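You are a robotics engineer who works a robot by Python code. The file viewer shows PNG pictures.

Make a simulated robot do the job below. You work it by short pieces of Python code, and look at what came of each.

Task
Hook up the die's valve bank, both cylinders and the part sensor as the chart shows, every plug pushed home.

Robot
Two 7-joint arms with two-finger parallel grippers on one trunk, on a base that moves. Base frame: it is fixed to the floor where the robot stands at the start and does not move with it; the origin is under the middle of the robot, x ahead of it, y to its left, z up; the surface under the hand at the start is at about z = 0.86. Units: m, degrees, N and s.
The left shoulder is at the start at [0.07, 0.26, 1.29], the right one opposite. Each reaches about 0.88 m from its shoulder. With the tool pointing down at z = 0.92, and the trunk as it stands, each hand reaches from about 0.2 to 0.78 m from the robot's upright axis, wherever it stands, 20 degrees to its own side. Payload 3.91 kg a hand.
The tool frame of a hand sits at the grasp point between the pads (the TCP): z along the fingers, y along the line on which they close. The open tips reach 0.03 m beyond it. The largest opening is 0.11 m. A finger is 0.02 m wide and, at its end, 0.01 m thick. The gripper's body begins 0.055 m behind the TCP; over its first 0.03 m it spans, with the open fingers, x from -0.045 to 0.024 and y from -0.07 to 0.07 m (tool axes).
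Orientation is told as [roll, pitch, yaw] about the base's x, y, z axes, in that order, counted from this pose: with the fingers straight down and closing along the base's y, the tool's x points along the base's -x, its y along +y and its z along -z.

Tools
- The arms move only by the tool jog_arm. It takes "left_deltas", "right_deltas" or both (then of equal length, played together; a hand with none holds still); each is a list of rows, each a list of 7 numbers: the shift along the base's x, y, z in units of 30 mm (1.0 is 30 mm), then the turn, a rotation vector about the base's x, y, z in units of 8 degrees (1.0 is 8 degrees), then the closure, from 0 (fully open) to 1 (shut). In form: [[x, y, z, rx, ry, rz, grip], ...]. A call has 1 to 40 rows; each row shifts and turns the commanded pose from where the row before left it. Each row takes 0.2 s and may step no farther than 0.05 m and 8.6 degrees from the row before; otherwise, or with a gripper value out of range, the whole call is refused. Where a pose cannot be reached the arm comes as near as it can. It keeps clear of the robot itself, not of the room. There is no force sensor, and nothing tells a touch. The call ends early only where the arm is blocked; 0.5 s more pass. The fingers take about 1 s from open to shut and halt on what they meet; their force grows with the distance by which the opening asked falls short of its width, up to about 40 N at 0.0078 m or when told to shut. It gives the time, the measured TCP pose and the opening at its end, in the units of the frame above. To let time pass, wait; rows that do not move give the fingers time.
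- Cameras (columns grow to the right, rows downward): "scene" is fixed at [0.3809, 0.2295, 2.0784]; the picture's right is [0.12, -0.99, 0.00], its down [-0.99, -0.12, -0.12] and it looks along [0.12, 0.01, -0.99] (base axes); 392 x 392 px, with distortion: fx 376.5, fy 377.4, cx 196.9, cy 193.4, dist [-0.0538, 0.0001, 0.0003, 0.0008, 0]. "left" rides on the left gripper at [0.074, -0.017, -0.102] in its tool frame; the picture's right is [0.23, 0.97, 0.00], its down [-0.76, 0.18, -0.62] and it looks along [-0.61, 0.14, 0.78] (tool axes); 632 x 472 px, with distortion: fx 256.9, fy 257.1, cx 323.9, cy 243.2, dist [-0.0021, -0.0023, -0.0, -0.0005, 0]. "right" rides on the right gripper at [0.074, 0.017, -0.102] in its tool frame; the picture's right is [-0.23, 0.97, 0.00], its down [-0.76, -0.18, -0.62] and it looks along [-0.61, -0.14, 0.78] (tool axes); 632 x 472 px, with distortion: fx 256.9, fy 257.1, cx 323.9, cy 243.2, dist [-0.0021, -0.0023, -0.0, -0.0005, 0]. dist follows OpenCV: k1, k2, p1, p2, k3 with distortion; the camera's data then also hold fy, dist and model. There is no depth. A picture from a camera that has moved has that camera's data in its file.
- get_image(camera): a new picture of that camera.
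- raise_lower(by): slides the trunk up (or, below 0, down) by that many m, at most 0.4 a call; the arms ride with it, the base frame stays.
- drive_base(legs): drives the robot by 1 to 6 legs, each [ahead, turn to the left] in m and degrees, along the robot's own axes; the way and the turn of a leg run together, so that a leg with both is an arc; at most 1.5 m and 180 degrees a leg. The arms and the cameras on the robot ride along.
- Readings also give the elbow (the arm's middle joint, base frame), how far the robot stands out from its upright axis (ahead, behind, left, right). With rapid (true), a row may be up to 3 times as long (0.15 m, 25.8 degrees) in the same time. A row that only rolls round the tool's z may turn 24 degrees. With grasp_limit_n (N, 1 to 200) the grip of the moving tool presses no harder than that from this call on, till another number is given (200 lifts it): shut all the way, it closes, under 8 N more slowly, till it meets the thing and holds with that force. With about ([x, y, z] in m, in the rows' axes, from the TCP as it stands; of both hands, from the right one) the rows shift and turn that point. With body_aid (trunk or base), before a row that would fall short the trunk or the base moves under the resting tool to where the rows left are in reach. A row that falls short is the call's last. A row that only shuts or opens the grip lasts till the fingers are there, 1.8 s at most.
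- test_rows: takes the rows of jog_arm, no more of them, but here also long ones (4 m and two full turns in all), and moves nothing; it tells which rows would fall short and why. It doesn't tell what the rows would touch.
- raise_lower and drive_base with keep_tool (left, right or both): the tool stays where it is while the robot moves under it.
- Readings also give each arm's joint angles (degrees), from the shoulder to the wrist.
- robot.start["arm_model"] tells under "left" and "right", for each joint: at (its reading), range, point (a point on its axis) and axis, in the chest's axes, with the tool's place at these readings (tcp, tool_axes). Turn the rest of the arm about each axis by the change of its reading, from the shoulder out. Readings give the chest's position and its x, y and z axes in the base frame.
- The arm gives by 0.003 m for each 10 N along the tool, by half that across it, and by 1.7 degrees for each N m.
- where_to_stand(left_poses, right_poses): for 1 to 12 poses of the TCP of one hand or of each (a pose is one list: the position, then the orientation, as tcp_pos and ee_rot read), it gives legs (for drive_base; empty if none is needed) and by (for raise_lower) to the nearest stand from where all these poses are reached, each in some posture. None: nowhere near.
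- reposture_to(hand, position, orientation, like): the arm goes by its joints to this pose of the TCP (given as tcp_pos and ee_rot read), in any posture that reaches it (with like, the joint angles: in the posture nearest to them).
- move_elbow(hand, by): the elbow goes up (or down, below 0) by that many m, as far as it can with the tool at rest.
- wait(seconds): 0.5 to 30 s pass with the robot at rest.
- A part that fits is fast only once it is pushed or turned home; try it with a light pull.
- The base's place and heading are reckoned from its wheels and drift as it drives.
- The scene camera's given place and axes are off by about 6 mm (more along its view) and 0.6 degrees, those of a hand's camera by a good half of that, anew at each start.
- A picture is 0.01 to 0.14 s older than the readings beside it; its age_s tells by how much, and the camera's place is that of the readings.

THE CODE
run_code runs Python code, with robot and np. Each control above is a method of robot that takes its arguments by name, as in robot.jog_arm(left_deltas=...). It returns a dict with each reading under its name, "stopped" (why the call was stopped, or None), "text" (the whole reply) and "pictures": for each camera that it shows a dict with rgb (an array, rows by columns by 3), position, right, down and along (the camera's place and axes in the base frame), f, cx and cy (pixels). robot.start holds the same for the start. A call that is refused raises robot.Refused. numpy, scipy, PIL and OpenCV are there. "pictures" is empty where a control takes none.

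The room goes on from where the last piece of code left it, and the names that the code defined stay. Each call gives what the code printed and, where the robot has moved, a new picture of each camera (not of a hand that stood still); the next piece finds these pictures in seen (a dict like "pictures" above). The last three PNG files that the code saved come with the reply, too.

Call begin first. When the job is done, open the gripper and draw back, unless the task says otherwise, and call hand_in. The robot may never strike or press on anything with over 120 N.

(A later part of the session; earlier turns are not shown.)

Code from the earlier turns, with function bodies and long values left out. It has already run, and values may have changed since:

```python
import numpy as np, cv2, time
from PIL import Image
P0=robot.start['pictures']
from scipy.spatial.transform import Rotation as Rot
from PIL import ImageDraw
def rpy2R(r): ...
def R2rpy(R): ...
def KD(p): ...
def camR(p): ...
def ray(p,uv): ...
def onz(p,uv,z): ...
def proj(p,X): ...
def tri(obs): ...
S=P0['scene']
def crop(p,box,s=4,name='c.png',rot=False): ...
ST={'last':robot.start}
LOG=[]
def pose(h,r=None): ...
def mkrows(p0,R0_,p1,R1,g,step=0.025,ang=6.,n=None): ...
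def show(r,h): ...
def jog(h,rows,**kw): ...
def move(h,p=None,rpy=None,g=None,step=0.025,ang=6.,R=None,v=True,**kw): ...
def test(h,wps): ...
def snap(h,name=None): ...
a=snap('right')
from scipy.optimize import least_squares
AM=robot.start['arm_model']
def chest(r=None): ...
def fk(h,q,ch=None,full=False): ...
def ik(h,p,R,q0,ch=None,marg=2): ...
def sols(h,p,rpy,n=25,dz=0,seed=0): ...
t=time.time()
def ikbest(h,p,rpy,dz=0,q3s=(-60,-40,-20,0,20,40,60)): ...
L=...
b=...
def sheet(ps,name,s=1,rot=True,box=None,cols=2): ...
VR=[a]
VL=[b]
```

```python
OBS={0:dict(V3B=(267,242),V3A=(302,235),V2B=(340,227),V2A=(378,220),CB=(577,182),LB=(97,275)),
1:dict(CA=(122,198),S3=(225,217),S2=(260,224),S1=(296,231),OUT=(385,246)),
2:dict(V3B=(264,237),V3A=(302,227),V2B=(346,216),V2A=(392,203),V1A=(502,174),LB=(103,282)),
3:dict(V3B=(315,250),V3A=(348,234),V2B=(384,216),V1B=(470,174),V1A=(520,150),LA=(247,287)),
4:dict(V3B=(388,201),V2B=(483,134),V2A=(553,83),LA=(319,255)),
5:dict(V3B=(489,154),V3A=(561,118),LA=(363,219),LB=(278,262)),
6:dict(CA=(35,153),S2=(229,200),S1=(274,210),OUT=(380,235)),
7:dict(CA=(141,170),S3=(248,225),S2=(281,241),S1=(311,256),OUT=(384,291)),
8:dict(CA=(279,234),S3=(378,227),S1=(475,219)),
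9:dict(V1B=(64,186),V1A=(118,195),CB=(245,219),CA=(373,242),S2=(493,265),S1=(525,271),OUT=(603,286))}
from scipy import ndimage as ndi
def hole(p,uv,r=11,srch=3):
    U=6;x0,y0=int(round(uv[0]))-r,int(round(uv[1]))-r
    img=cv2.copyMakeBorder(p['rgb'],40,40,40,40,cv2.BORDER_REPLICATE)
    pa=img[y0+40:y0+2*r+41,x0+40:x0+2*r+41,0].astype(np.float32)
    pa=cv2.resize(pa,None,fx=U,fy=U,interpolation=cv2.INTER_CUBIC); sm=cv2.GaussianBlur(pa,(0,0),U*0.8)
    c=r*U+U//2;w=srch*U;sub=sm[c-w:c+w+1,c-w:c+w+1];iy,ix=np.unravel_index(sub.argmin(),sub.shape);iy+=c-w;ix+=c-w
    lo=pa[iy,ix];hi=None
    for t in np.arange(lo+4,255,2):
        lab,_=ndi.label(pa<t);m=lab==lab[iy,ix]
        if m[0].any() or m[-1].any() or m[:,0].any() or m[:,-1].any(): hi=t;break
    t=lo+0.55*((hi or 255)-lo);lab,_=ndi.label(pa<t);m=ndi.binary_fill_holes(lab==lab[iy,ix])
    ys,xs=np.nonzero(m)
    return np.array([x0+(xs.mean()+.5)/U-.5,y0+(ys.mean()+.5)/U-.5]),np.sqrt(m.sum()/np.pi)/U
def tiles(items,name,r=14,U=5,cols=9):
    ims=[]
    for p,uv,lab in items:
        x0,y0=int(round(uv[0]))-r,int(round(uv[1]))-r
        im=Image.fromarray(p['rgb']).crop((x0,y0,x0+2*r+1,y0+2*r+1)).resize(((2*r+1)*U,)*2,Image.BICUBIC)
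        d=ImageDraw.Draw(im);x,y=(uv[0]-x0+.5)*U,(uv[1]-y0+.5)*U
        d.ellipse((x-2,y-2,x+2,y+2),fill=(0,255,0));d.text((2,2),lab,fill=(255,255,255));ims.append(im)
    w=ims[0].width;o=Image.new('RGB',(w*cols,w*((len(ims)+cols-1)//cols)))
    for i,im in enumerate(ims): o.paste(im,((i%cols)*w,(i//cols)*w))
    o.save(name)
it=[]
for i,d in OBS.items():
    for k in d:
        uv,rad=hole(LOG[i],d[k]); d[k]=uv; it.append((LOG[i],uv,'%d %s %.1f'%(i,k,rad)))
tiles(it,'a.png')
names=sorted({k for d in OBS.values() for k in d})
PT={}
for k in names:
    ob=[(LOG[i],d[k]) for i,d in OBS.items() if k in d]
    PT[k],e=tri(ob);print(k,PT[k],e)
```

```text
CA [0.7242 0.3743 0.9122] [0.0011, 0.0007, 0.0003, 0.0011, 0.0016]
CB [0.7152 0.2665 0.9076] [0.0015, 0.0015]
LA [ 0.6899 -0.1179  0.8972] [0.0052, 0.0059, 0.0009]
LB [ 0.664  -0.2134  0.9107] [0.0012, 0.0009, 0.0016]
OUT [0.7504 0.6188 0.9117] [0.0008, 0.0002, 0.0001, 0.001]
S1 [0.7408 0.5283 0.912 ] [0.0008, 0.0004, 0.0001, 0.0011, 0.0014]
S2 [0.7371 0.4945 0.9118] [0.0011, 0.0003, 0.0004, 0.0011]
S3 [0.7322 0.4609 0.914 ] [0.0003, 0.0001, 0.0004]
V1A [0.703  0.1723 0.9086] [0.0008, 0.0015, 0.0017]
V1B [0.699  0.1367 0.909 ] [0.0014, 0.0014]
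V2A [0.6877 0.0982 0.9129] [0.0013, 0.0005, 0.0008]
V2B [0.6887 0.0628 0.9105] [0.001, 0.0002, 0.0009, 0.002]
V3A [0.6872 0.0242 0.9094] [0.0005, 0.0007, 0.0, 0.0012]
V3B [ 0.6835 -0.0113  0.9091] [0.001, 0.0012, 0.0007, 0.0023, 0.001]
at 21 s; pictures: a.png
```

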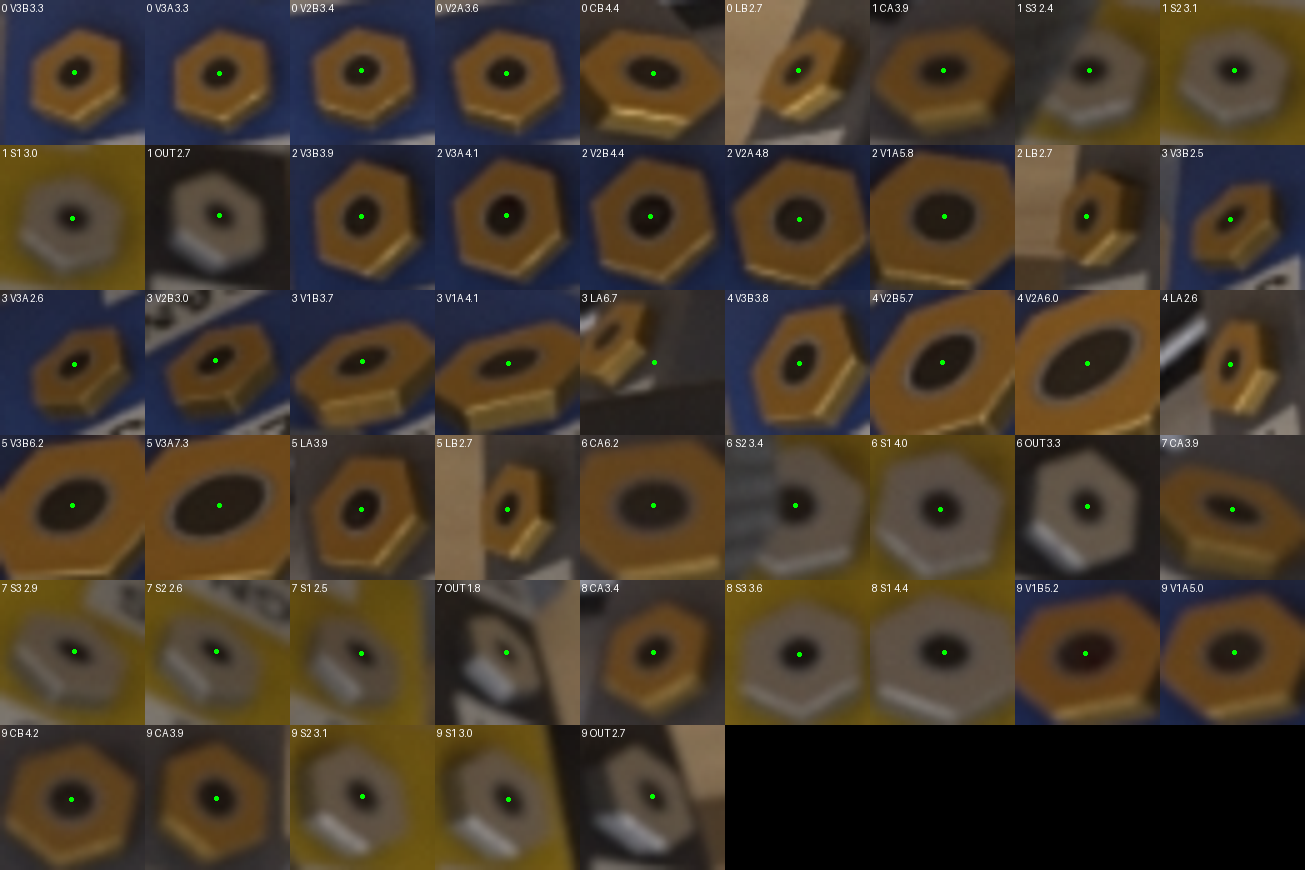

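```python
OBS[3]['LA']=hole(LOG[3],(241,284))[0]
MT={}
for h in ('left','right'):
    ts=[];rs=[]
    for p in LOG:
        if p['cam']==h: ts.append(p['R'].T@(p['position']-p['tcp']));rs.append(p['R'].T@camR(p))
    print(h,np.array(ts)); Rm=Rot.from_matrix(np.array(rs)).mean(); print(Rm.as_matrix().T, (Rot.from_matrix(np.array(rs))*Rm.inv()).as_rotvec(degrees=True))
    MT[h]=(np.mean(ts,0),Rm.as_matrix())
def adj(p,m,dv=None):
    # m: mount correction (t in tool frame, rotvec in tool frame); dv: pose correction about the TCP (world)
    q=dict(p);t0,Rm=MT[p['cam']];Rt=camR(p)@Rm.T;tcp=p['position']-Rt@t0
    if dv is not None: tcp=tcp+dv[:3];Rt=Rot.from_rotvec(dv[3:]).as_matrix()@Rt
    Rc=Rt@Rot.from_rotvec(m[3:]).as_matrix()@Rm
    q['position']=tcp+Rt@(t0+m[:3]);q['right'],q['down'],q['along']=Rc.T;q['tcp']=tcp;q['R']=Rt
    return q
def bundle(OBS,PT,sp=0.0006,sr=0.2,spx=0.3,extra=None):
    ids=sorted(OBS);names=sorted({k for d in OBS.values() for k in d})
    x0=np.r_[np.zeros(12),np.zeros(6*len(ids)),np.concatenate([PT[k] for k in names])]
    def unp(x): return {'left':x[:6],'right':x[6:12]},dict(zip(ids,x[12:12+6*len(ids)].reshape(-1,6))),dict(zip(names,x[12+6*len(ids):].reshape(-1,3)))
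    def f(x,raw=False):
        M,D,X=unp(x);r=[]
        for i in ids:
            q=adj(LOG[i],M[LOG[i]['cam']],D[i]);ks=list(OBS[i])
            r.append(((np.atleast_2d(proj(q,[X[k] for k in ks]))-np.array([OBS[i][k] for k in ks]))/spx).ravel())
        if raw: return np.concatenate(r)*spx
        for h in M: r+= [M[h][:3]/0.003,M[h][3:]/np.radians(0.4)]
        for i in ids: r+=[D[i][:3]/sp,D[i][3:]/np.radians(sr)]
        if extra: r.append(extra(M,X))
        return np.concatenate(r)
    s=least_squares(f,x0,x_scale=0.001,loss='soft_l1',f_scale=2)
    cov=np.linalg.inv(s.jac.T@s.jac);print('rms px',f(s.x,True).std(),'mount sd',np.sqrt(np.diag(cov))[:12])
    return unp(s.x)
MC,DV,PT=bundle(OBS,PT)
for h in MC: print(h,MC[h][:3]*1000,np.degrees(MC[h][3:]))
for i in DV: print(i,DV[i][:3]*1000,np.degrees(DV[i][3:]))
for k in PT: print(k,PT[k])
def yawof(a,b): d=PT[a]-PT[b]; return np.degrees(np.arctan2(-d[0],d[1])),np.linalg.norm(d)
print(yawof('V1A','V3B'),yawof('CA','CB'),yawof('LA','LB'),yawof('S1','S3'),yawof('OUT','LB'))
```

```text
left [[ 0.0723 -0.0177 -0.1027]
 [ 0.0744 -0.0204 -0.1001]
 [ 0.0742 -0.0185 -0.1021]
 [ 0.0736 -0.0176 -0.1018]
 [ 0.0745 -0.0182 -0.1016]]
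[[ 0.227   0.9739 -0.0005]
 [-0.7614  0.1772 -0.6236]
 [-0.6073  0.142   0.7817]] [[ 0.0784  0.0785 -0.0295]
 [-0.1553 -0.1459 -0.0132]
 [ 0.0683 -0.0079  0.0233]
 [-0.0168 -0.1029  0.0185]
 [ 0.0254  0.1782  0.0009]]
right [[ 0.0741  0.0174 -0.1013]
 [ 0.0733  0.0178 -0.1024]
 [ 0.0736  0.017  -0.1023]
 [ 0.0743  0.0178 -0.1005]
 [ 0.0732  0.0175 -0.1038]]
[[-0.2268  0.9739 -0.0004]
 [-0.7618 -0.1777 -0.623 ]
 [-0.6068 -0.1409  0.7822]] [[-0.1143 -0.0515  0.1147]
 [-0.017  -0.0324 -0.1023]
 [ 0.0158 -0.0491 -0.0623]
 [-0.0387  0.1353  0.0069]
 [ 0.1543 -0.0022  0.0429]]
rms px 0.05545881849696551 mount sd [0.0011 0.0012 0.0014 0.0035 0.005  0.0036 0.0013 0.0012 0.0014 0.0042 0.005  0.0044]
left [-0.4721 -0.9784  1.4   ] [-0.0962  0.0191 -0.0005]
right [-1.0535  2.4071 -1.1245] [-0.2944  0.052   0.3542]
0 [-0.2273  0.2386  0.2517] [-0.0725 -0.0066 -0.0823]
1 [ 0.1412  0.2761 -0.418 ] [0.0968 0.0544 0.0312]
2 [ 0.0423 -0.1006 -0.4504] [ 0.1076  0.0458 -0.0049]
3 [ 0.1199  0.0414 -0.2797] [0.024  0.014  0.0453]
4 [-0.1563 -0.4356  1.3023] [-0.0722 -0.1149 -0.0894]
5 [ 0.1553  0.2418 -0.4587] [0.0721 0.0452 0.0818]
6 [-0.2495 -0.145   0.2868] [-0.092  -0.0139 -0.0687]
7 [-0.0522 -0.146   0.1209] [ 0.0601 -0.0187 -0.0201]
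8 [-0.128   0.1937 -0.7925] [0.0507 0.1029 0.0157]
9 [ 0.3617 -0.1759  0.7742] [-0.012  -0.1317  0.011 ]
CA [0.7246 0.3738 0.9111]
CB [0.7136 0.2668 0.9104]
LA [ 0.6763 -0.1041  0.9094]
LB [ 0.6659 -0.2138  0.9089]
OUT [0.7506 0.6177 0.9115]
S1 [0.7411 0.5275 0.9113]
S2 [0.7375 0.4938 0.9113]
S3 [0.7336 0.4601 0.9115]
V1A [0.7036 0.1738 0.9105]
V1B [0.7    0.138  0.9103]
V2A [0.6966 0.1    0.91  ]
V2B [0.6927 0.0642 0.9101]
V3A [0.689  0.0263 0.9101]
V3B [ 0.6855 -0.0097  0.9099]
(np.float64(-5.629874080097253), np.float64(0.18437241150646613)) (np.float64(-5.852749084400712), np.float64(0.10754660502803086)) (np.float64(-5.439562916778673), np.float64(0.11011813550431454)) (np.float64(-6.3380425328855), np.float64(0.06778230447404507)) (np.float64(-5.818763452197496), np.float64(0.835752639359596))
at 21 s; pictures: none, as the robot has not moved
```

```python
def cp(p): return adj(p,MC[p['cam']])
def findports(p,names=None,maxerr=5):
    q=cp(p);out={}
    for k in (names or PT):
        Xc=(PT[k]-q['position'])@camR(q)
        if Xc[2]<0.03: continue
        uv=proj(q,PT[k])
        if not(12<uv[0]<620 and 12<uv[1]<460): continue
        u,rad=hole(p,uv)
        if np.linalg.norm(u-uv)<maxerr: out[k]=u
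    return out
def locate(p,ob,sp=0.0015,sr=0.2,spx=0.2):
    ks=list(ob);U=np.array([ob[k] for k in ks]);X=[PT[k] for k in ks]
    f=lambda d: np.r_[((np.atleast_2d(proj(adj(p,MC[p['cam']],d),X))-U)/spx).ravel(),d[:3]/sp,d[3:]/np.radians(sr)]
    s=least_squares(f,np.zeros(6),x_scale=0.001,loss='soft_l1',f_scale=2)
    return adj(p,MC[p['cam']],s.x),s.x,np.abs(f(s.x)[:-6]).max()*spx
vis=['V1A','V1B','CA','CB','S1','S2','OUT']
for d in [(0,0,0),(0,0,0),(0.002,0,0),(0.002,0,0),(0,0,0.002),(0,0.002,0),(-0.004,-0.002,-0.002),(0,0,0)]:
    r=jog('left',[list(np.array(d)/0.03)+[0,0,0,0]]);p=snap('left')
    q,dv,e=locate(p,findports(p,vis))
    print(d,'read',pose('left')[0],'cam',cp(p)['tcp'],'vis',q['tcp'],'%.2f'%e,'fk',fk('left',r['left_joint angles'])[0],R2rpy(cp(p)['R']),R2rpy(q['R']), r['chest position'])
print(r['pictures'].keys())
```

```text
(0, 0, 0) read [0.6406 0.3296 0.9479] cam [0.6404 0.3279 0.9481] vis [0.6402 0.3297 0.9478] 0.12 fk [0.6398 0.3309 0.9495] [  0.315  -30.3965  -6.4117] [  0.378  -30.3852  -6.3598] [0.0, 0.0015, 1.2925]
(0, 0, 0) read [0.6403 0.3291 0.9478] cam [0.6404 0.3283 0.948 ] vis [0.6402 0.3303 0.9477] 0.12 fk [0.6396 0.3309 0.9493] [  0.2908 -30.3995  -6.4156] [  0.3562 -30.389   -6.3669] [-0.0001, 0.002, 1.2925]
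(0.002, 0, 0) read [0.642  0.3293 0.9487] cam [0.6424 0.3294 0.9501] vis [0.6425 0.3305 0.9487] 0.16 fk [0.6416 0.3311 0.9497] [  0.4022 -30.3723  -6.442 ] [  0.3575 -30.3385  -6.4108] [0.0, 0.0019, 1.2925]
(0.002, 0, 0) read [0.6451 0.3303 0.9498] cam [0.6436 0.3291 0.9481] vis [0.6442 0.3308 0.9484] 0.16 fk [0.6437 0.3322 0.9498] [  0.4205 -30.2564  -6.4391] [  0.3527 -30.2668  -6.3947] [0.0001, 0.0018, 1.2925]
(0, 0, 0.002) read [0.644  0.3309 0.9504] cam [0.6439 0.3298 0.9519] vis [0.6442 0.3308 0.9513] 0.15 fk [0.6434 0.3312 0.9522] [  0.3381 -30.3125  -6.3946] [  0.3665 -30.2998  -6.3938] [-0.0001, 0.0018, 1.2925]
(0, 0.002, 0) read [0.6436 0.3313 0.9522] cam [0.6438 0.3312 0.9513] vis [0.6443 0.3319 0.9509] 0.16 fk [0.6439 0.3322 0.9523] [  0.4394 -30.4074  -6.5407] [  0.3665 -30.4033  -6.4048] [0.0, 0.0018, 1.2925]
(-0.004, -0.002, -0.002) read [0.6401 0.3303 0.9498] cam [0.6403 0.331  0.9482] vis [0.6406 0.3309 0.9486] 0.16 fk [0.64   0.3318 0.9499] [  0.397  -30.3883  -6.279 ] [  0.3723 -30.4002  -6.3447] [-0.0001, 0.0018, 1.2925]
(0, 0, 0) read [0.6401 0.3303 0.9498] cam [0.6403 0.331  0.9481] vis [0.6406 0.3309 0.9486] 0.17 fk [0.6401 0.3319 0.9499] [  0.3826 -30.3734  -6.2948] [  0.3565 -30.3858  -6.3493] [0.0, 0.0019, 1.2925]
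dict_keys([])
at 24 s; pictures: scene
```

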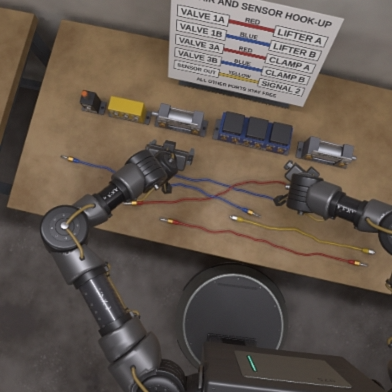

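```python
S=seen['scene'] if 'scene' in seen else S
Image.fromarray(S['rgb']).crop((40,80,392,290)).resize((1408,840),Image.BICUBIC).save('a.png')
def track(h,q,p0,r0,p1,r1,ch,n=8):
    lim=np.array(AM[h]['range']);m=999;qs=[]
    for s in np.linspace(0,1,n+1)[1:]:
        q2,ok=ik(h,np.array(p0)*(1-s)+np.array(p1)*s,rpy2R(np.array(r0)*(1-s)+np.array(r1)*s),q,ch)
        if not ok or np.abs(q2-q).max()>45: return None
        q=q2;qs.append(q);m=min(m,np.minimum(q-lim[:,0],lim[:,1]-q).min())
    return m,q
def search(h,pp,yaw,port,pitch,dz,n=14):
    c,Rc=chest();ch=(c+[0,0,dz],Rc);lim=np.array(AM[h]['range'])
    p0=np.array([pp[0],pp[1],0.892]);r0=(0,pitch,yaw);p1=PT[port]+[-0.025,0.003,0.025];r1=(0,pitch,-5.7)
    out=[]
    for s in sols(h,p0,r0,n,dz):
        q=s[:7];t=track(h,q,p0,r0,p1,r1,ch)
        if t: out.append((min(t[0],np.minimum(q-lim[:,0],lim[:,1]-q).min()),q,t[1],s[7:]))
    return max(out,key=lambda a:a[0]) if out else None
JOBS=[('R1r',(0.586,-0.149),-100,'V3A'),('B2r',(0.53,-0.25),-95,'LB'),('B1r',(0.484,0.067),-118,'V3B'),('R2r',(0.34,-0.29),-97,'LA'),
('B2l',(0.6,0.33),80,'V1B'),('R1l',(0.465,0.447),87,'CA'),('B1l',(0.59,0.68),68,'CB'),('R2l',(0.4256,0.317),75,'V1A'),('Yl',(0.458,0.115),75,'OUT')]
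t=time.time()
for n,pp,yaw,port in JOBS:
    h='right' if n[-1]=='r' else 'left'
    for pitch in (0,-12):
        for dz in (0,0.12):
            b=search(h,pp,yaw,port,pitch,dz,12)
            print(n,h,pitch,dz,None if b is None else (round(b[0]),b[1].round().astype(int).tolist(),b[2].round().astype(int).tolist(),b[3].round(2).tolist()))
print(time.time()-t)
```

```text
R1r right 0 0 (2, [32, -6, -11, 80, 3, -113, 110], [64, -21, -11, 23, -23, -89, 52], [0.3, -0.21, 0.99])
R1r right 0 0.12 None
R1r right -12 0 None
R1r right -12 0.12 None
B2r right 0 0 None
B2r right 0 0.12 (15, [21, 2, -14, 77, 41, -100, 66], [39, -3, -3, 54, -2, -93, 12], [0.23, -0.26, 1.07])
B2r right -12 0 None
B2r right -12 0.12 (6, [30, 5, -40, 64, 78, -103, 49], [32, -4, -9, 65, 24, -86, -8], [0.28, -0.27, 1.1])
B1r right 0 0 (2, [27, -19, -36, 80, 6, -113, 153], [59, -17, -7, 34, -37, -95, 60], [0.25, -0.12, 0.99])
B1r right 0 0.12 None
B1r right -12 0 None
B1r right -12 0.12 None
R2r right 0 0 None
R2r right 0 0.12 (4, [0, -19, 40, 113, -57, -108, 111], [57, -6, -20, 20, -46, -71, 66], [0.09, -0.15, 1.05])
R2r right -12 0 None
R2r right -12 0.12 (3, [10, 32, -58, 110, 66, -112, 88], [37, -11, -18, 55, 22, -82, 5], [0.14, -0.44, 1.09])
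B2l left 0 0 (3, [33, 5, 3, 78, 7, -112, 68], [50, -9, 0, 53, -22, -105, 22], [0.3, 0.3, 1.0])
B2l left 0 0.12 (10, [43, -5, 15, 42, 65, -75, 8], [55, -13, -1, 22, 26, -76, -20], [0.35, 0.24, 1.16])
B2l left -12 0 (5, [32, 10, -9, 81, 4, -110, 80], [43, -8, -2, 67, -26, -100, 26], [0.3, 0.32, 0.99])
B2l left -12 0.12 (25, [32, 10, -7, 60, -27, -89, 108], [50, 2, -27, 39, -49, -65, 62], [0.29, 0.32, 1.11])
R1l left 0 0 None
R1l left 0 0.12 None
R1l left -12 0 None
R1l left -12 0.12 (18, [9, 13, 11, 89, -6, -97, 80], [50, 15, -1, 30, -35, -66, 18], [0.16, 0.35, 1.05])
B1l left 0 0 None
B1l left 0 0.12 None
B1l left -12 0 (15, [55, 27, 21, 29, 37, -74, -3], [46, 0, -8, 64, 40, -99, -39], [0.36, 0.44, 1.12])
B1l left -12 0.12 None
R2l left 0 0 None
R2l left 0 0.12 (3, [11, 18, -29, 94, 76, -112, 27], [53, -10, -2, 27, 23, -79, -20], [0.17, 0.37, 1.06])
R2l left -12 0 None
R2l left -12 0.12 (7, [15, 25, -48, 96, 77, -108, 43], [40, -9, -4, 50, 25, -78, -22], [0.18, 0.4, 1.08])
Yl left 0 0 None
Yl left 0 0.12 None
Yl left -12 0 None
Yl left -12 0.12 None
27.083317518234253
at 24 s; pictures: a.png
```

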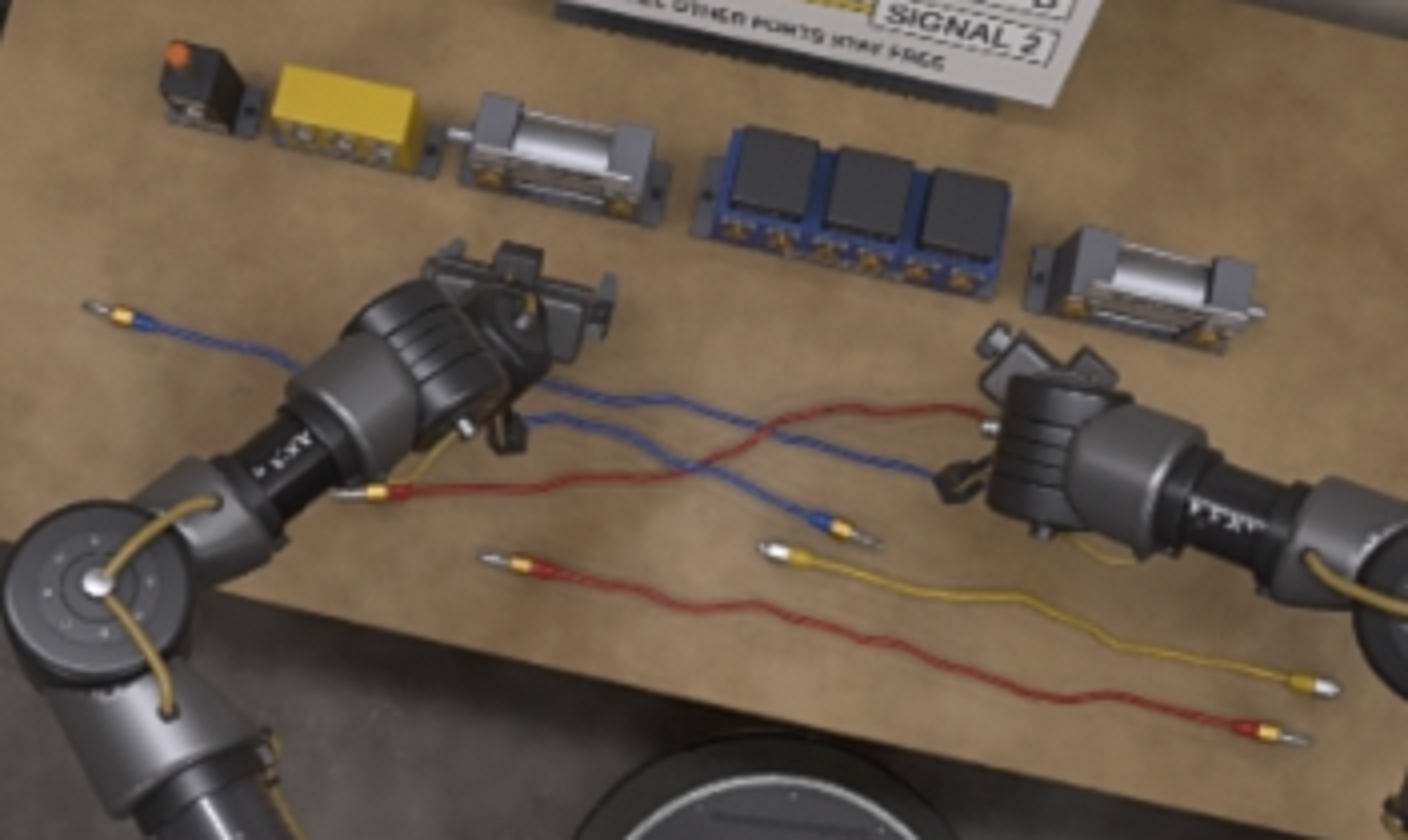

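```python
AX={h:np.array([np.array(a)/np.linalg.norm(a) for a in AM[h]['axis']]) for h in AM}
PX={h:np.array(AM[h]['point']) for h in AM}
KX={h:[np.array([[0,-a[2],a[1]],[a[2],0,-a[0]],[-a[1],a[0],0]]) for a in AX[h]] for h in AM}
KX2={h:[k@k for k in KX[h]] for h in AM}
LIM={h:np.array(AM[h]['range']) for h in AM};AT={h:np.array(AM[h]['at']) for h in AM}
TA={h:np.array(AM[h]['tool_axes']).T for h in AM};TP={h:np.array(AM[h]['tcp']) for h in AM}
I3=np.eye(3)
def ffk(h,q):
    th=np.radians(q-AT[h]);s=np.sin(th);c=1-np.cos(th);Rm=I3;t=np.zeros(3);pts=np.empty((7,3));axs=np.empty((7,3))
    for i in range(7):
        pts[i]=Rm@PX[h][i]+t;axs[i]=Rm@AX[h][i]
        Rm=Rm@(I3+s[i]*KX[h][i]+c[i]*KX2[h][i]);t=pts[i]-Rm@PX[h][i]
    return Rm@TP[h]+t,Rm@TA[h],pts,axs
def fik(h,p,R,q,ch,iters=40,ns=0.5):
    c,Rc=ch;p=Rc.T@(p-c);R=Rc.T@R;lo,hi=LIM[h].T;q=np.clip(np.array(q,float),lo+.5,hi-.5)
    for it in range(iters):
        P,Rq,pts,axs=ffk(h,q)
        e=np.r_[p-P,0.3*cv2.Rodrigues(R@Rq.T)[0].ravel()]
        if it>8 and np.linalg.norm(e)<2e-4: break
        J=np.vstack([np.cross(axs,P-pts).T,0.3*axs.T])
        dq=np.degrees(J.T@np.linalg.solve(J@J.T+2e-5*np.eye(6),e))
        if it<iters-4:
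            n=np.linalg.svd(J)[2][-1];g=np.exp(-(q-lo)/10)-np.exp(-(hi-q)/10)
            dq+=n*np.clip(30*ns*(n@g),-4,4)*(1 if it<8 else 0.3)
        dq*=min(1,20/(np.abs(dq).max()+1e-9));q=np.clip(q+dq,lo+.5,hi-.5)
    P,Rq,pts,axs=ffk(h,q);e=np.r_[p-P,0.3*cv2.Rodrigues(R@Rq.T)[0].ravel()]
    return q,np.linalg.norm(e)<1e-3,c+Rc@pts[3]
def Rz(a): return Rot.from_euler('z',a,degrees=True).as_matrix()
def marg(h,q): return np.minimum(q-LIM[h][:,0],LIM[h][:,1]-q).min()
SEEDS=[[90,30,-110,70,-55,0,120],[90,30,-110,70,-55,0,-120],[90,30,-110,70,-55,0,0],[35,10,-10,70,0,-90,80],[35,10,-10,70,0,-90,-80],[70,10,80,50,65,-20,-60]]
def search2(h,pp,yaw,port,pitch,dz,hd,seeds=SEEDS,allr=False):
    ch=(np.array([0,0,1.29+dz]),Rz(hd))
    p0=np.array([pp[0],pp[1],0.892]);r0=np.array((0,pitch,yaw));p1=PT[port]+[-0.025,0.003,0.025];r1=np.array((0,pitch,-5.7));out=[]
    for sd in seeds:
        q0,ok,el=fik(h,p0,rpy2R(r0),sd,ch)
        if not ok: continue
        q=q0;m=marg(h,q);ez=el[2]
        for s in np.linspace(0,1,6)[1:]:
            q2,ok,el=fik(h,p0*(1-s)+p1*s,rpy2R(r0*(1-s)+r1*s),q,ch,16)
            if not ok or np.abs(q2-q).max()>60: ok=False;break
            q=q2;m=min(m,marg(h,q));ez=min(ez,el[2])
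        if ok: out.append((round(m),dz,hd,q0.round().astype(int).tolist(),q.round().astype(int).tolist(),round(ez,2)))
    return out
JOBS=[('R1r',(0.586,-0.149),-100,'V3A'),('B2r',(0.53,-0.25),-95,'LB'),('B1r',(0.484,0.067),-118,'V3B'),('R2r',(0.34,-0.29),-97,'LA'),
('B2l',(0.6,0.33),80,'V1B'),('R1l',(0.465,0.447),87,'CA'),('B1l',(0.59,0.68),68,'CB'),('R2l',(0.4256,0.317),75,'V1A')]
t=time.time()
for n,pp,yaw,port in JOBS:
    for h in ('left','right'):
        res=[]
        for hd in ((0,-20,-40) if n[-1]=='r' and h=='left' else (0,20,40) if h=='right' else (-20,0,20)):
            o=[]
            for dz in (-0.1,0.1): o+=search2(h,pp,yaw,port,-15,dz,hd)
            if o: print(n,h,max(o))
print(time.time()-t)
```

```text
R1r left (22, 0.1, -20, [75, 3, -121, 53, -41, 12, 68], [72, 27, -97, 73, -62, -23, 147], np.float64(1.27))
R1r left (16, 0.1, -40, [64, 38, -96, 80, -51, -11, 67], [61, 57, -86, 95, -63, -31, 156], np.float64(1.25))
R1r right (6, 0.1, 0, [36, -4, -31, 57, 18, -100, 109], [53, -17, -34, 29, -23, -69, 64], np.float64(1.1))
R1r right (5, 0.1, 20, [19, 14, -17, 83, 20, -110, 111], [32, 2, -14, 72, -17, -91, 55], np.float64(1.05))
R1r right (5, -0.1, 40, [116, 63, -136, 119, -79, 2, -79], [115, 45, -132, 108, -67, -4, -165], np.float64(1.25))
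B2r left (11, 0.1, -20, [61, -12, -73, 28, -60, -21, 39], [59, -12, -43, 24, -42, -61, 90], np.float64(1.21))
B2r left (16, 0.1, -40, [26, -7, 12, 71, -64, -88, 1], [30, 5, -11, 75, -13, -93, 55], np.float64(1.06))
B2r right (9, 0.1, 0, [23, 9, -26, 81, 14, -106, 102], [32, 1, -5, 71, -27, -88, 38], np.float64(1.05))
B2r right (5, 0.1, 20, [4, 19, -5, 99, 17, -110, 101], [16, 6, 20, 94, -15, -96, 20], np.float64(1.03))
B2r right (17, 0.1, 40, [58, -3, 107, 107, 67, -28, -53], [73, 6, 115, 103, 63, -35, -150], np.float64(1.18))
B1r left (14, -0.1, 0, [100, 15, -115, 101, -53, 13, 59], [99, -9, -113, 54, -67, 8, 150], np.float64(1.23))
B1r left (21, 0.1, -20, [76, 37, -123, 100, -39, -8, 50], [72, 22, -98, 69, -63, -23, 148], np.float64(1.28))
B1r left (14, 0.1, -40, [48, 67, -93, 113, -43, -20, 44], [60, 52, -83, 92, -67, -32, 158], np.float64(1.27))
B1r right (1, -0.1, 20, [105, 2, -124, 93, -67, 24, -45], [114, 16, -138, 92, -51, 7, -171], np.float64(1.27))
B1r right (5, -0.1, 40, [106, 30, -124, 117, -68, 14, -30], [117, 50, -132, 112, -68, -7, -167], np.float64(1.27))
R2r left (10, 0.1, -20, [52, -13, -83, 62, -65, -36, 72], [65, 7, -76, 49, -69, -36, 135], np.float64(1.17))
R2r left (11, 0.1, -40, [8, -12, -30, 93, 18, -92, -45], [22, 11, -15, 87, 45, -97, 2], np.float64(1.02))
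R2r right (2, 0.1, 0, [-4, 20, -24, 116, 11, -113, 113], [37, -5, -20, 62, -20, -84, 45], np.float64(1.03))
R2r right (6, 0.1, 20, [-27, 23, -5, 127, 21, -108, 111], [20, 6, 0, 88, -5, -95, 29], np.float64(1.03))
R2r right (11, 0.1, 40, [-46, 12, 11, 130, 44, -99, 93], [4, 13, 18, 104, 22, -100, 7], np.float64(1.03))
B2l left (15, 0.1, -20, [10, 19, 11, 87, 6, -100, 79], [23, 5, 16, 84, -27, -93, 24], np.float64(1.04))
B2l left (21, 0.1, 0, [30, 10, -14, 67, 3, -94, 85], [42, -1, -14, 55, -35, -79, 42], np.float64(1.08))
B2l right (20, 0.1, 40, [46, 0, -15, 38, -43, -63, 13], [28, 9, -2, 78, -24, -95, 68], np.float64(1.07))
R1l left (17, 0.1, -20, [55, 0, 101, 100, 67, -33, -74], [71, 10, 101, 63, 66, -26, -146], np.float64(1.17))
R1l left (14, 0.1, 0, [9, 16, 4, 93, 3, -101, 78], [45, 13, 6, 43, -34, -73, 15], np.float64(1.04))
R1l right (1, -0.1, 40, [47, -22, -20, 64, 24, -101, -41], [79, -10, -15, 12, 0, -83, 59], np.float64(0.98))
B1l left (23, 0.1, -20, [33, 39, 60, 32, 36, -60, -15], [25, 9, 19, 80, 39, -92, -45], np.float64(1.06))
B1l left (14, -0.1, 0, [91, 46, -114, 30, -70, 8, 147], [102, 25, -117, 70, -61, 8, 132], np.float64(1.18))
R2l left (12, 0.1, -20, [-18, 16, 9, 118, 12, -103, 79], [22, 5, 18, 85, -12, -93, 8], np.float64(1.02))
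R2l left (10, 0.1, 0, [3, 15, -14, 106, 2, -105, 87], [39, -1, -8, 58, -27, -81, 29], np.float64(1.03))
R2l right (7, -0.1, 20, [94, -16, -106, 73, -62, 0, 125], [95, -11, -112, 32, -77, 8, 161], np.float64(1.21))
R2l right (15, 0.1, 40, [21, -8, -17, 78, -43, -85, 27], [32, 8, -9, 72, -12, -93, 62], np.float64(1.05))
13.056598663330078
at 24 s; pictures: none, as the robot has not moved
```

```python
vs=[]
for p,r in [((0.60,-0.14,0.925),(0,0,-30)),((0.585,-0.15,0.92),(0,-5,-70)),((0.575,-0.16,0.92),(0,-5,-110))]:
    res=move('right',p,r)
    if res['stopped']: break
    vs.append(snap('right'))
sheet(vs,'a.png',s=2,rot=False,box=(120,40,480,300))
print([v['id'] for v in vs])
```

```text
right t=25.6 pos [ 0.5989 -0.1386  0.9251] rot [-0.3, 0.2, -29.6] w 0.11 q [95.1, 7.4, -127.3, 72.4, -56.2, 15.4, -172.4] 
right t=27.4 pos [ 0.5848 -0.1504  0.9197] rot [0.1, -5.3, -70.4] w 0.11 q [92.1, 9.5, -120.0, 75.7, -65.4, 5.5, -132.1] 
right t=29.3 pos [ 0.5735 -0.1597  0.9205] rot [0.1, -5.1, -110.0] w 0.11 q [90.6, 11.1, -116.8, 75.1, -69.4, 6.7, -95.1] 
[18, 19, 20]
at 29 s; pictures: scene, right, a.png
```

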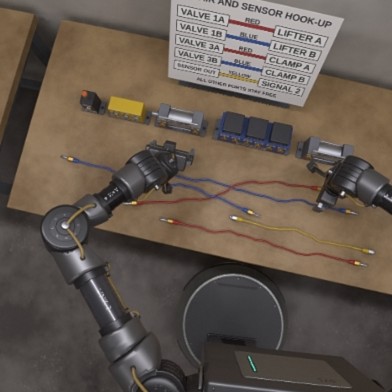

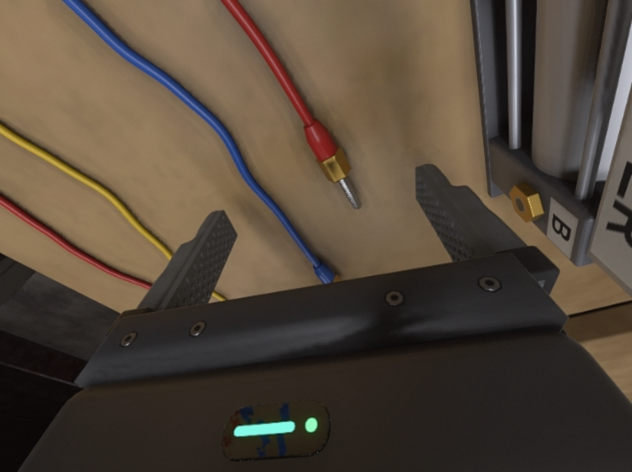

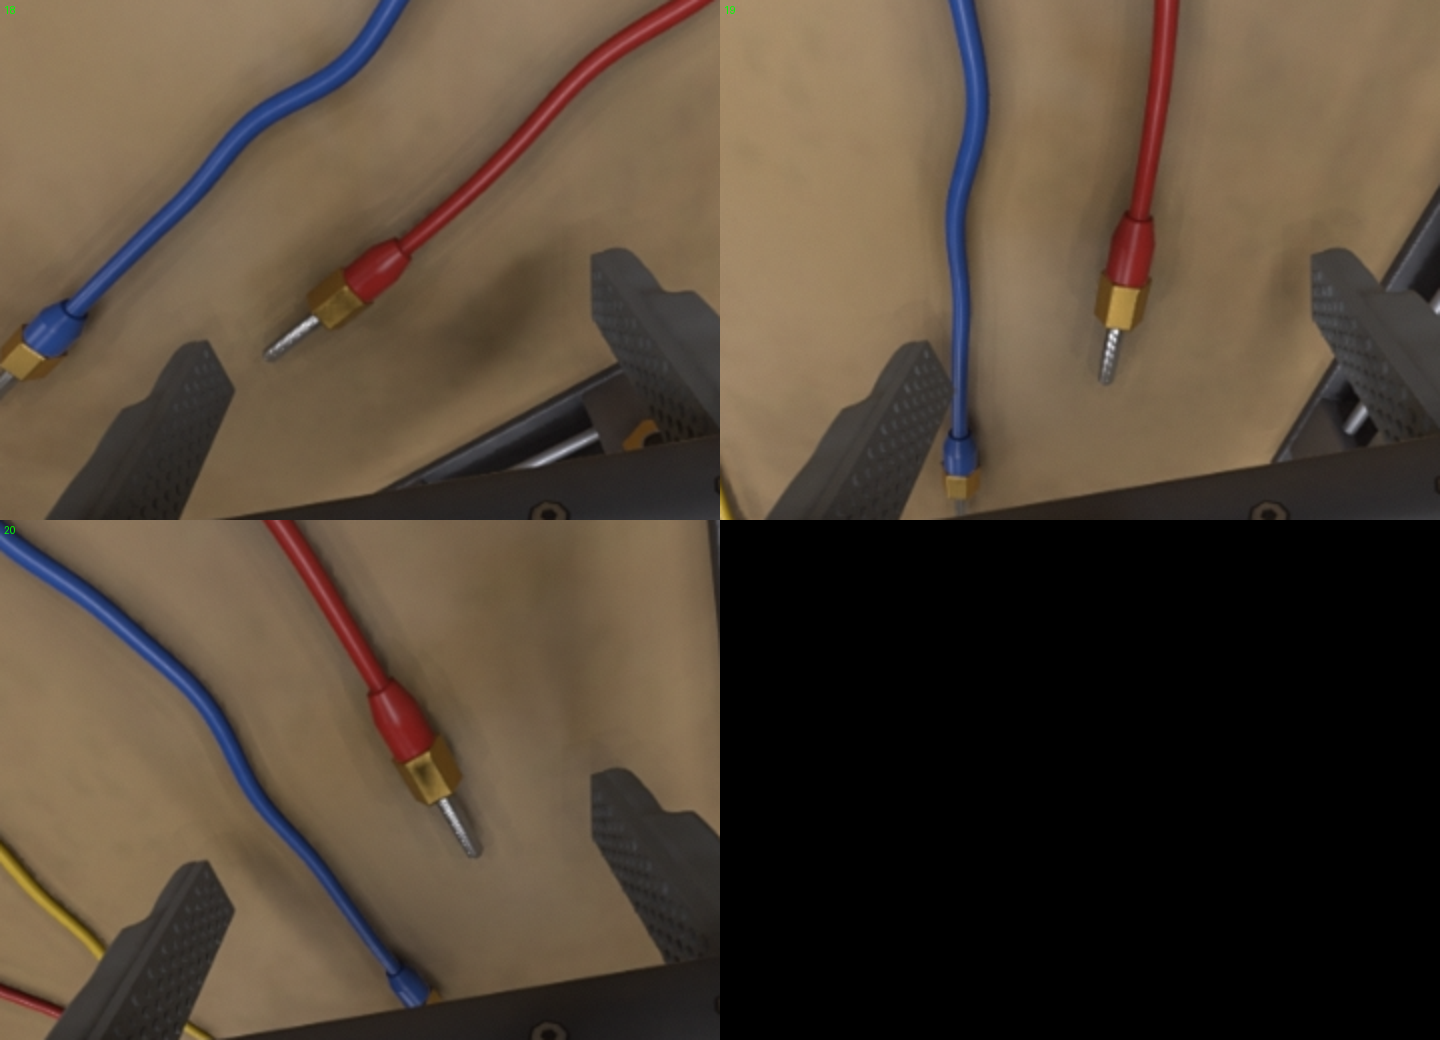

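```python
c18,c19,c20=[cp(LOG[i]) for i in (18,19,20)]
tip,e=tri([(c18,(254.7,217.2)),(c19,(312.7,229.7)),(c20,(357.2,206.2))]);print('tip',tip,e)
rear,e=tri([(c18,(321.2,163.7)),(c19,(329.2,149.7)),(c20,(311.2,125.7))]);print('rear',rear,e)
hx,e=tri([(c18,(288.7,190.2)),(c19,(320.7,191.2)),(c20,(333.2,165.7))]);print('hex',hx,e)
ax=(tip-rear)/np.linalg.norm(tip-rear);print(np.linalg.norm(tip-rear),ax,np.degrees(np.arctan2(ax[1],ax[0])),(tip-hx)@ax)
def overlay(p,box,U,polys=(),pts=(),name=None,gain=1.):
    im=Image.fromarray(np.clip(p['rgb']*gain,0,255).astype(np.uint8)).crop(box);im=im.resize((im.width*U,im.height*U),Image.BICUBIC);d=ImageDraw.Draw(im)
    T=lambda X:[tuple(x) for x in (np.atleast_2d(proj(p,X))-box[:2]+.5)*U]
    for X,c in polys: d.line(T(X),fill=c,width=1)
    for X,c in pts:
        x,y=T(X)[0];d.ellipse((x-2,y-2,x+2,y+2),fill=c)
    if name: im.save(name)
    return im
def ring(c,a,r,n=24,ph=0):
    u=np.cross([0,0,1.],a);u/=np.linalg.norm(u);v=np.cross(a,u);t=np.linspace(0,2*np.pi,n+1)+ph
    return c+r*(np.outer(np.cos(t),u)+np.outer(np.sin(t),v))
def hcat(ims,name,cols=3):
    w=max(i.width for i in ims);h=max(i.height for i in ims);cols=min(cols,len(ims));o=Image.new('RGB',(w*cols,h*((len(ims)+cols-1)//cols)))
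    for i,im in enumerate(ims): o.paste(im,((i%cols)*w,(i//cols)*h))
    o.save(name)
def boxat(p,X,w,h=None):
    u=proj(p,X);h=h or w;x,y=int(u[0]),int(u[1]);return (x-w,y-h,x+w,y+h)
G=(0,255,0)
pol=[(ring(tip,ax,0.002),G),(ring(tip-0.022*ax,ax,0.008,6),G),(ring(tip-0.034*ax,ax,0.008,6),G),(ring(rear,ax,0.004),G)]
hcat([overlay(c,boxat(c,hx,48,52),6,pol,gain=1.3) for c in (c18,c19,c20)],'a.png')
crop(LOG[20],(150,150,500,310),4,'b.png')
```

```text
tip [ 0.5844 -0.1925  0.8697] [0.0006, 0.0005, 0.0008]
rear [ 0.5891 -0.1305  0.8694] [0.0005, 0.0007, 0.0003]
hex [ 0.5868 -0.1575  0.8712] [0.0009, 0.0008, 0.0014]
0.06221732583806085 [-0.0744 -0.9972  0.0053] -94.26396660477519 0.0350521566393965
at 29 s; pictures: a.png, b.png
```

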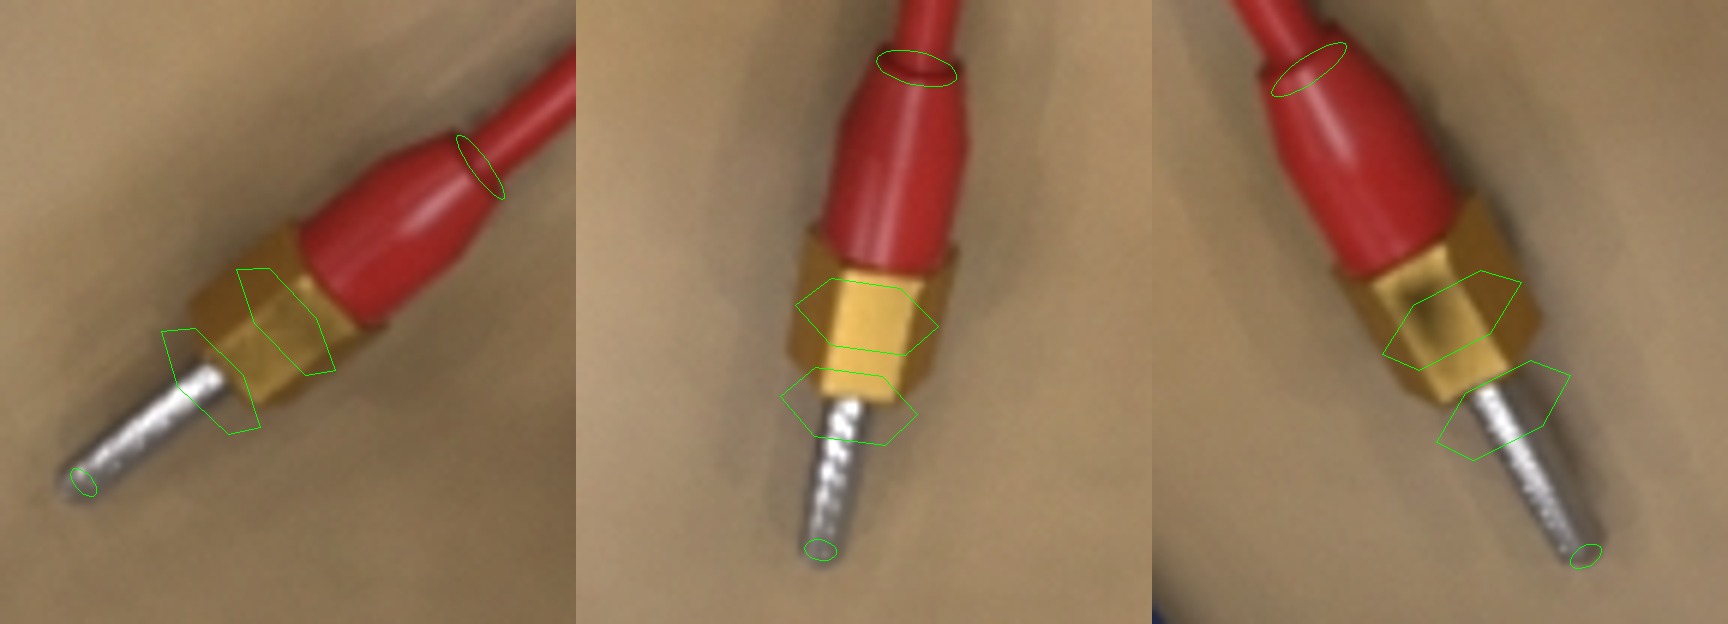

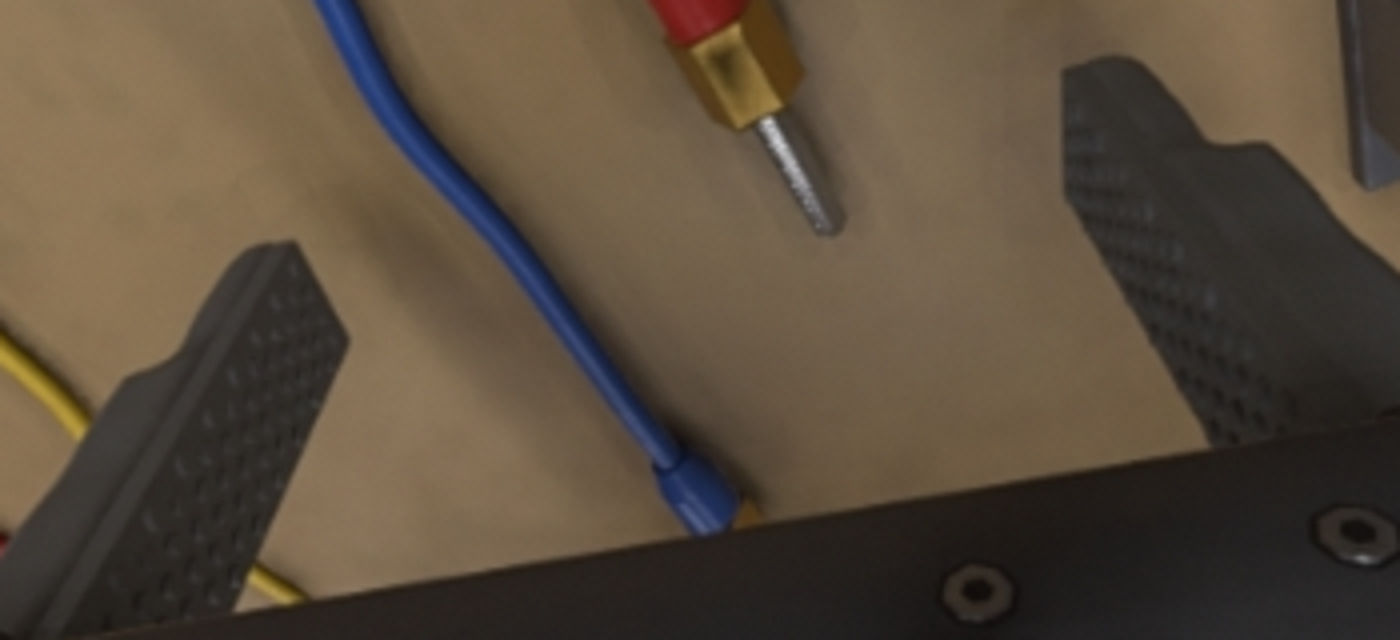

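```python
def tooly(c,uv,y):
    o,d=ray(c,uv);o=c['R'].T@(o-c['tcp']);d=c['R'].T@d;return o+d*(y-o[1])/d[1]
for uv,y in [((223.8,210),-.055),((237,234.5),-.055),((415,167.5),.055),((415.3,197),.055),((453,260),.055),((208,302),-.055)]: print(tooly(c20,uv,y))
def plugpolys(tip,ax,c=G,ph=0,L=(0.026,0.041,0.062),R=0.0092):
    P=[(ring(tip,ax,0.002),c),(ring(tip-0.003*ax,ax,0.003),c),(ring(tip-L[0]*ax,ax,R,6,ph),c),(ring(tip-L[1]*ax,ax,R,6,ph),c),(ring(tip-L[2]*ax,ax,0.0048),c)]
    a=ring(tip-L[0]*ax,ax,R,6,ph);b=ring(tip-L[1]*ax,ax,R,6,ph)
    for i in range(6): P.append((np.array([a[i],b[i]]),c))
    return P
hcat([overlay(c,boxat(c,hx,48,52),6,plugpolys(tip,ax),gain=1.3) for c in (c18,c19,c20)],'a.png')
# heights: intersect with the plane of the part fronts
NP=Rz(-5.72)@np.array([1.,0,0]);TPL=Rz(-5.72)@np.array([0,1.,0])
print({k:round(float(PT[k]@NP),4) for k in PT})
def onplane(c,uv,d): 
    o,r=ray(c,uv);return o+r*(d-o@NP)/(r@NP)
d0=0.683+0.006
print('sensor top',onplane(cp(LOG[9]),(591,357),d0+0.02),'sig top',onplane(cp(LOG[9]),(540,312),d0),'clamp plate top',onplane(cp(LOG[9]),(300,298),d0),'table',onplane(cp(LOG[9]),(310,183),d0-0.004))
print('valve',onplane(cp(P0['left']|{'cam':'left'}),(460-1110/3,310-380/3),d0+0.005),'lifter',onplane(cp(P0['right']|{'cam':'right'}),(632-1025/3,300-135/3),d0))
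```

```text
[ 0.0097 -0.055   0.0277]
[-0.0083 -0.055   0.0272]
[0.01   0.055  0.0273]
[-0.0082  0.055   0.0279]
[-0.0078  0.055  -0.0261]
[-0.0086 -0.055  -0.0256]
{'CA': 0.6837, 'CB': 0.6835, 'LA': 0.6833, 'LB': 0.6839, 'OUT': 0.6853, 'S1': 0.6848, 'S2': 0.6846, 'S3': 0.6841, 'V1A': 0.6827, 'V1B': 0.6827, 'V2A': 0.6831, 'V2B': 0.6828, 'V3A': 0.683, 'V3B': 0.683}
sensor top [0.7737 0.6102 0.979 ] sig top [0.7463 0.5379 0.9469] clamp plate top [0.7244 0.3191 0.9644] table [0.7199 0.3137 0.8632]
valve [0.7035 0.0597 0.9444] lifter [ 0.6771 -0.1536  0.9756]
at 29 s; pictures: a.png
```

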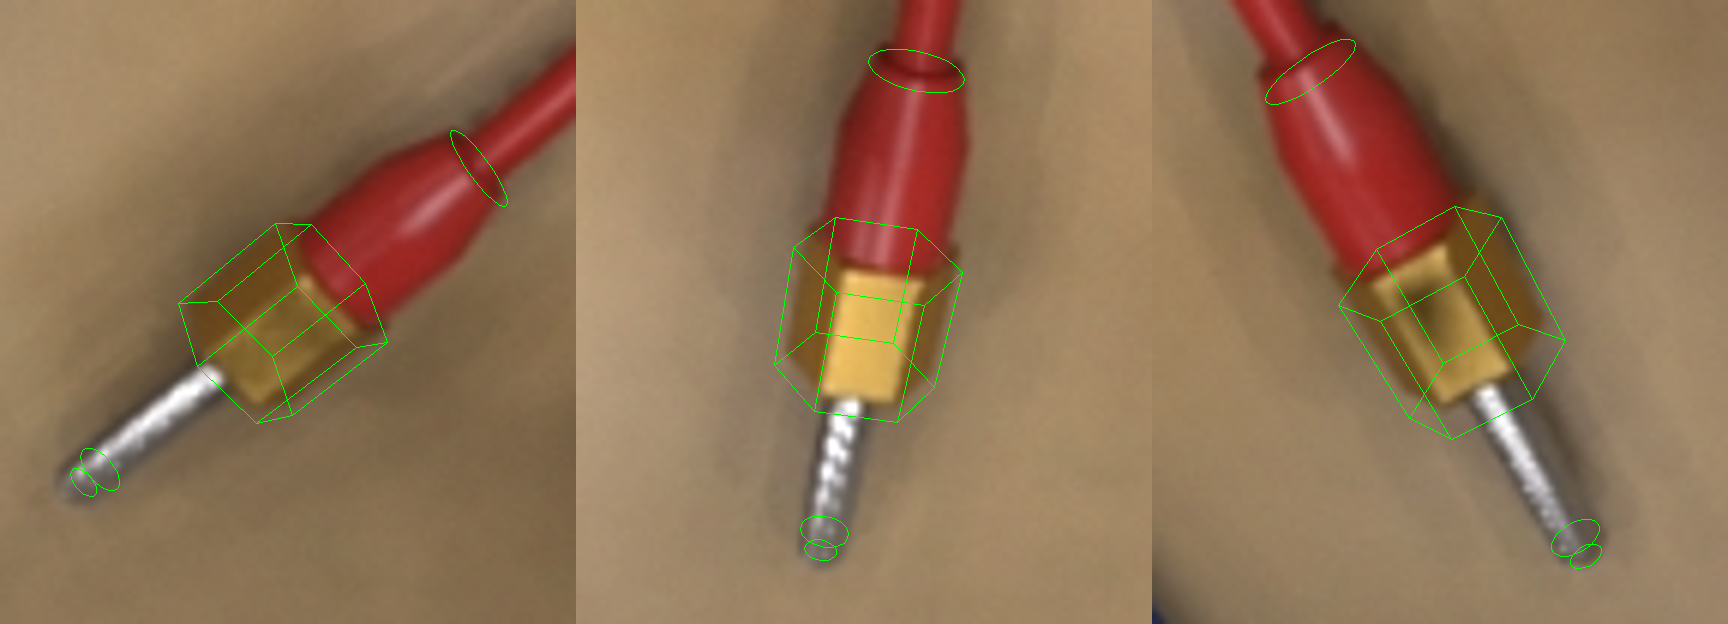

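```python
PL=dict(L=(0.029,0.044,0.062),R=0.0088)
move('right',(0.55,-0.17,1.02),(0,-5,-100))
move('right',(0.50,-0.25,1.05),(0,-5,-70))
move('left',(0.59,0.33,1.02),(0,-10,-6))
r=robot.raise_lower(by=0.11);ST['last']=r;show(r,'left');print(r['chest position'])
ch=chest()
q,ok,el=fik('left',np.array([0.59,0.32,1.0]),rpy2R((0,-10,40)),[30,10,-14,67,3,-94,55],ch);print(q,ok,el)
q,ok,el=fik('left',np.array([0.59,0.32,1.08]),rpy2R((0,-20,20)),[30,10,-14,67,3,-94,35],ch);print(q,ok,el)
```

```text
right t=31.0 pos [ 0.5506 -0.171   1.0173] rot [-0.1, -4.8, -100.2] w 0.11 q [104.6, 15.6, -117.8, 91.6, -70.7, 13.1, -95.6] 
right t=32.6 pos [ 0.5004 -0.2497  1.0515] rot [0.2, -5.3, -69.9] w 0.11 q [112.5, 29.6, -120.2, 111.7, -70.1, 8.6, -121.7] 
left t=33.9 pos [0.587  0.3291 1.0184] rot [-0.3, -10.1, -6.0] w 0.11 q [100.5, 41.3, -110.5, 93.2, -68.8, 0.1, 135.8] 
left t=35.9 pos [0.5891 0.329  1.129 ] rot [-0.3, -10.0, -6.0] w 0.11 q [100.1, 41.2, -109.9, 92.8, -69.2, 0.0, 135.5] 
[0.0011, -0.0, 1.3984]
[  27.6564    5.9781   -0.322    88.3868   -2.1279 -108.2109   39.852 ] True [0.2729 0.2993 1.0794]
[  27.8662    6.6439   -0.1893  102.8453   -0.3015 -111.7411   18.3129] True [0.2738 0.3037 1.0806]
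at 36 s; pictures: scene, right, left
```

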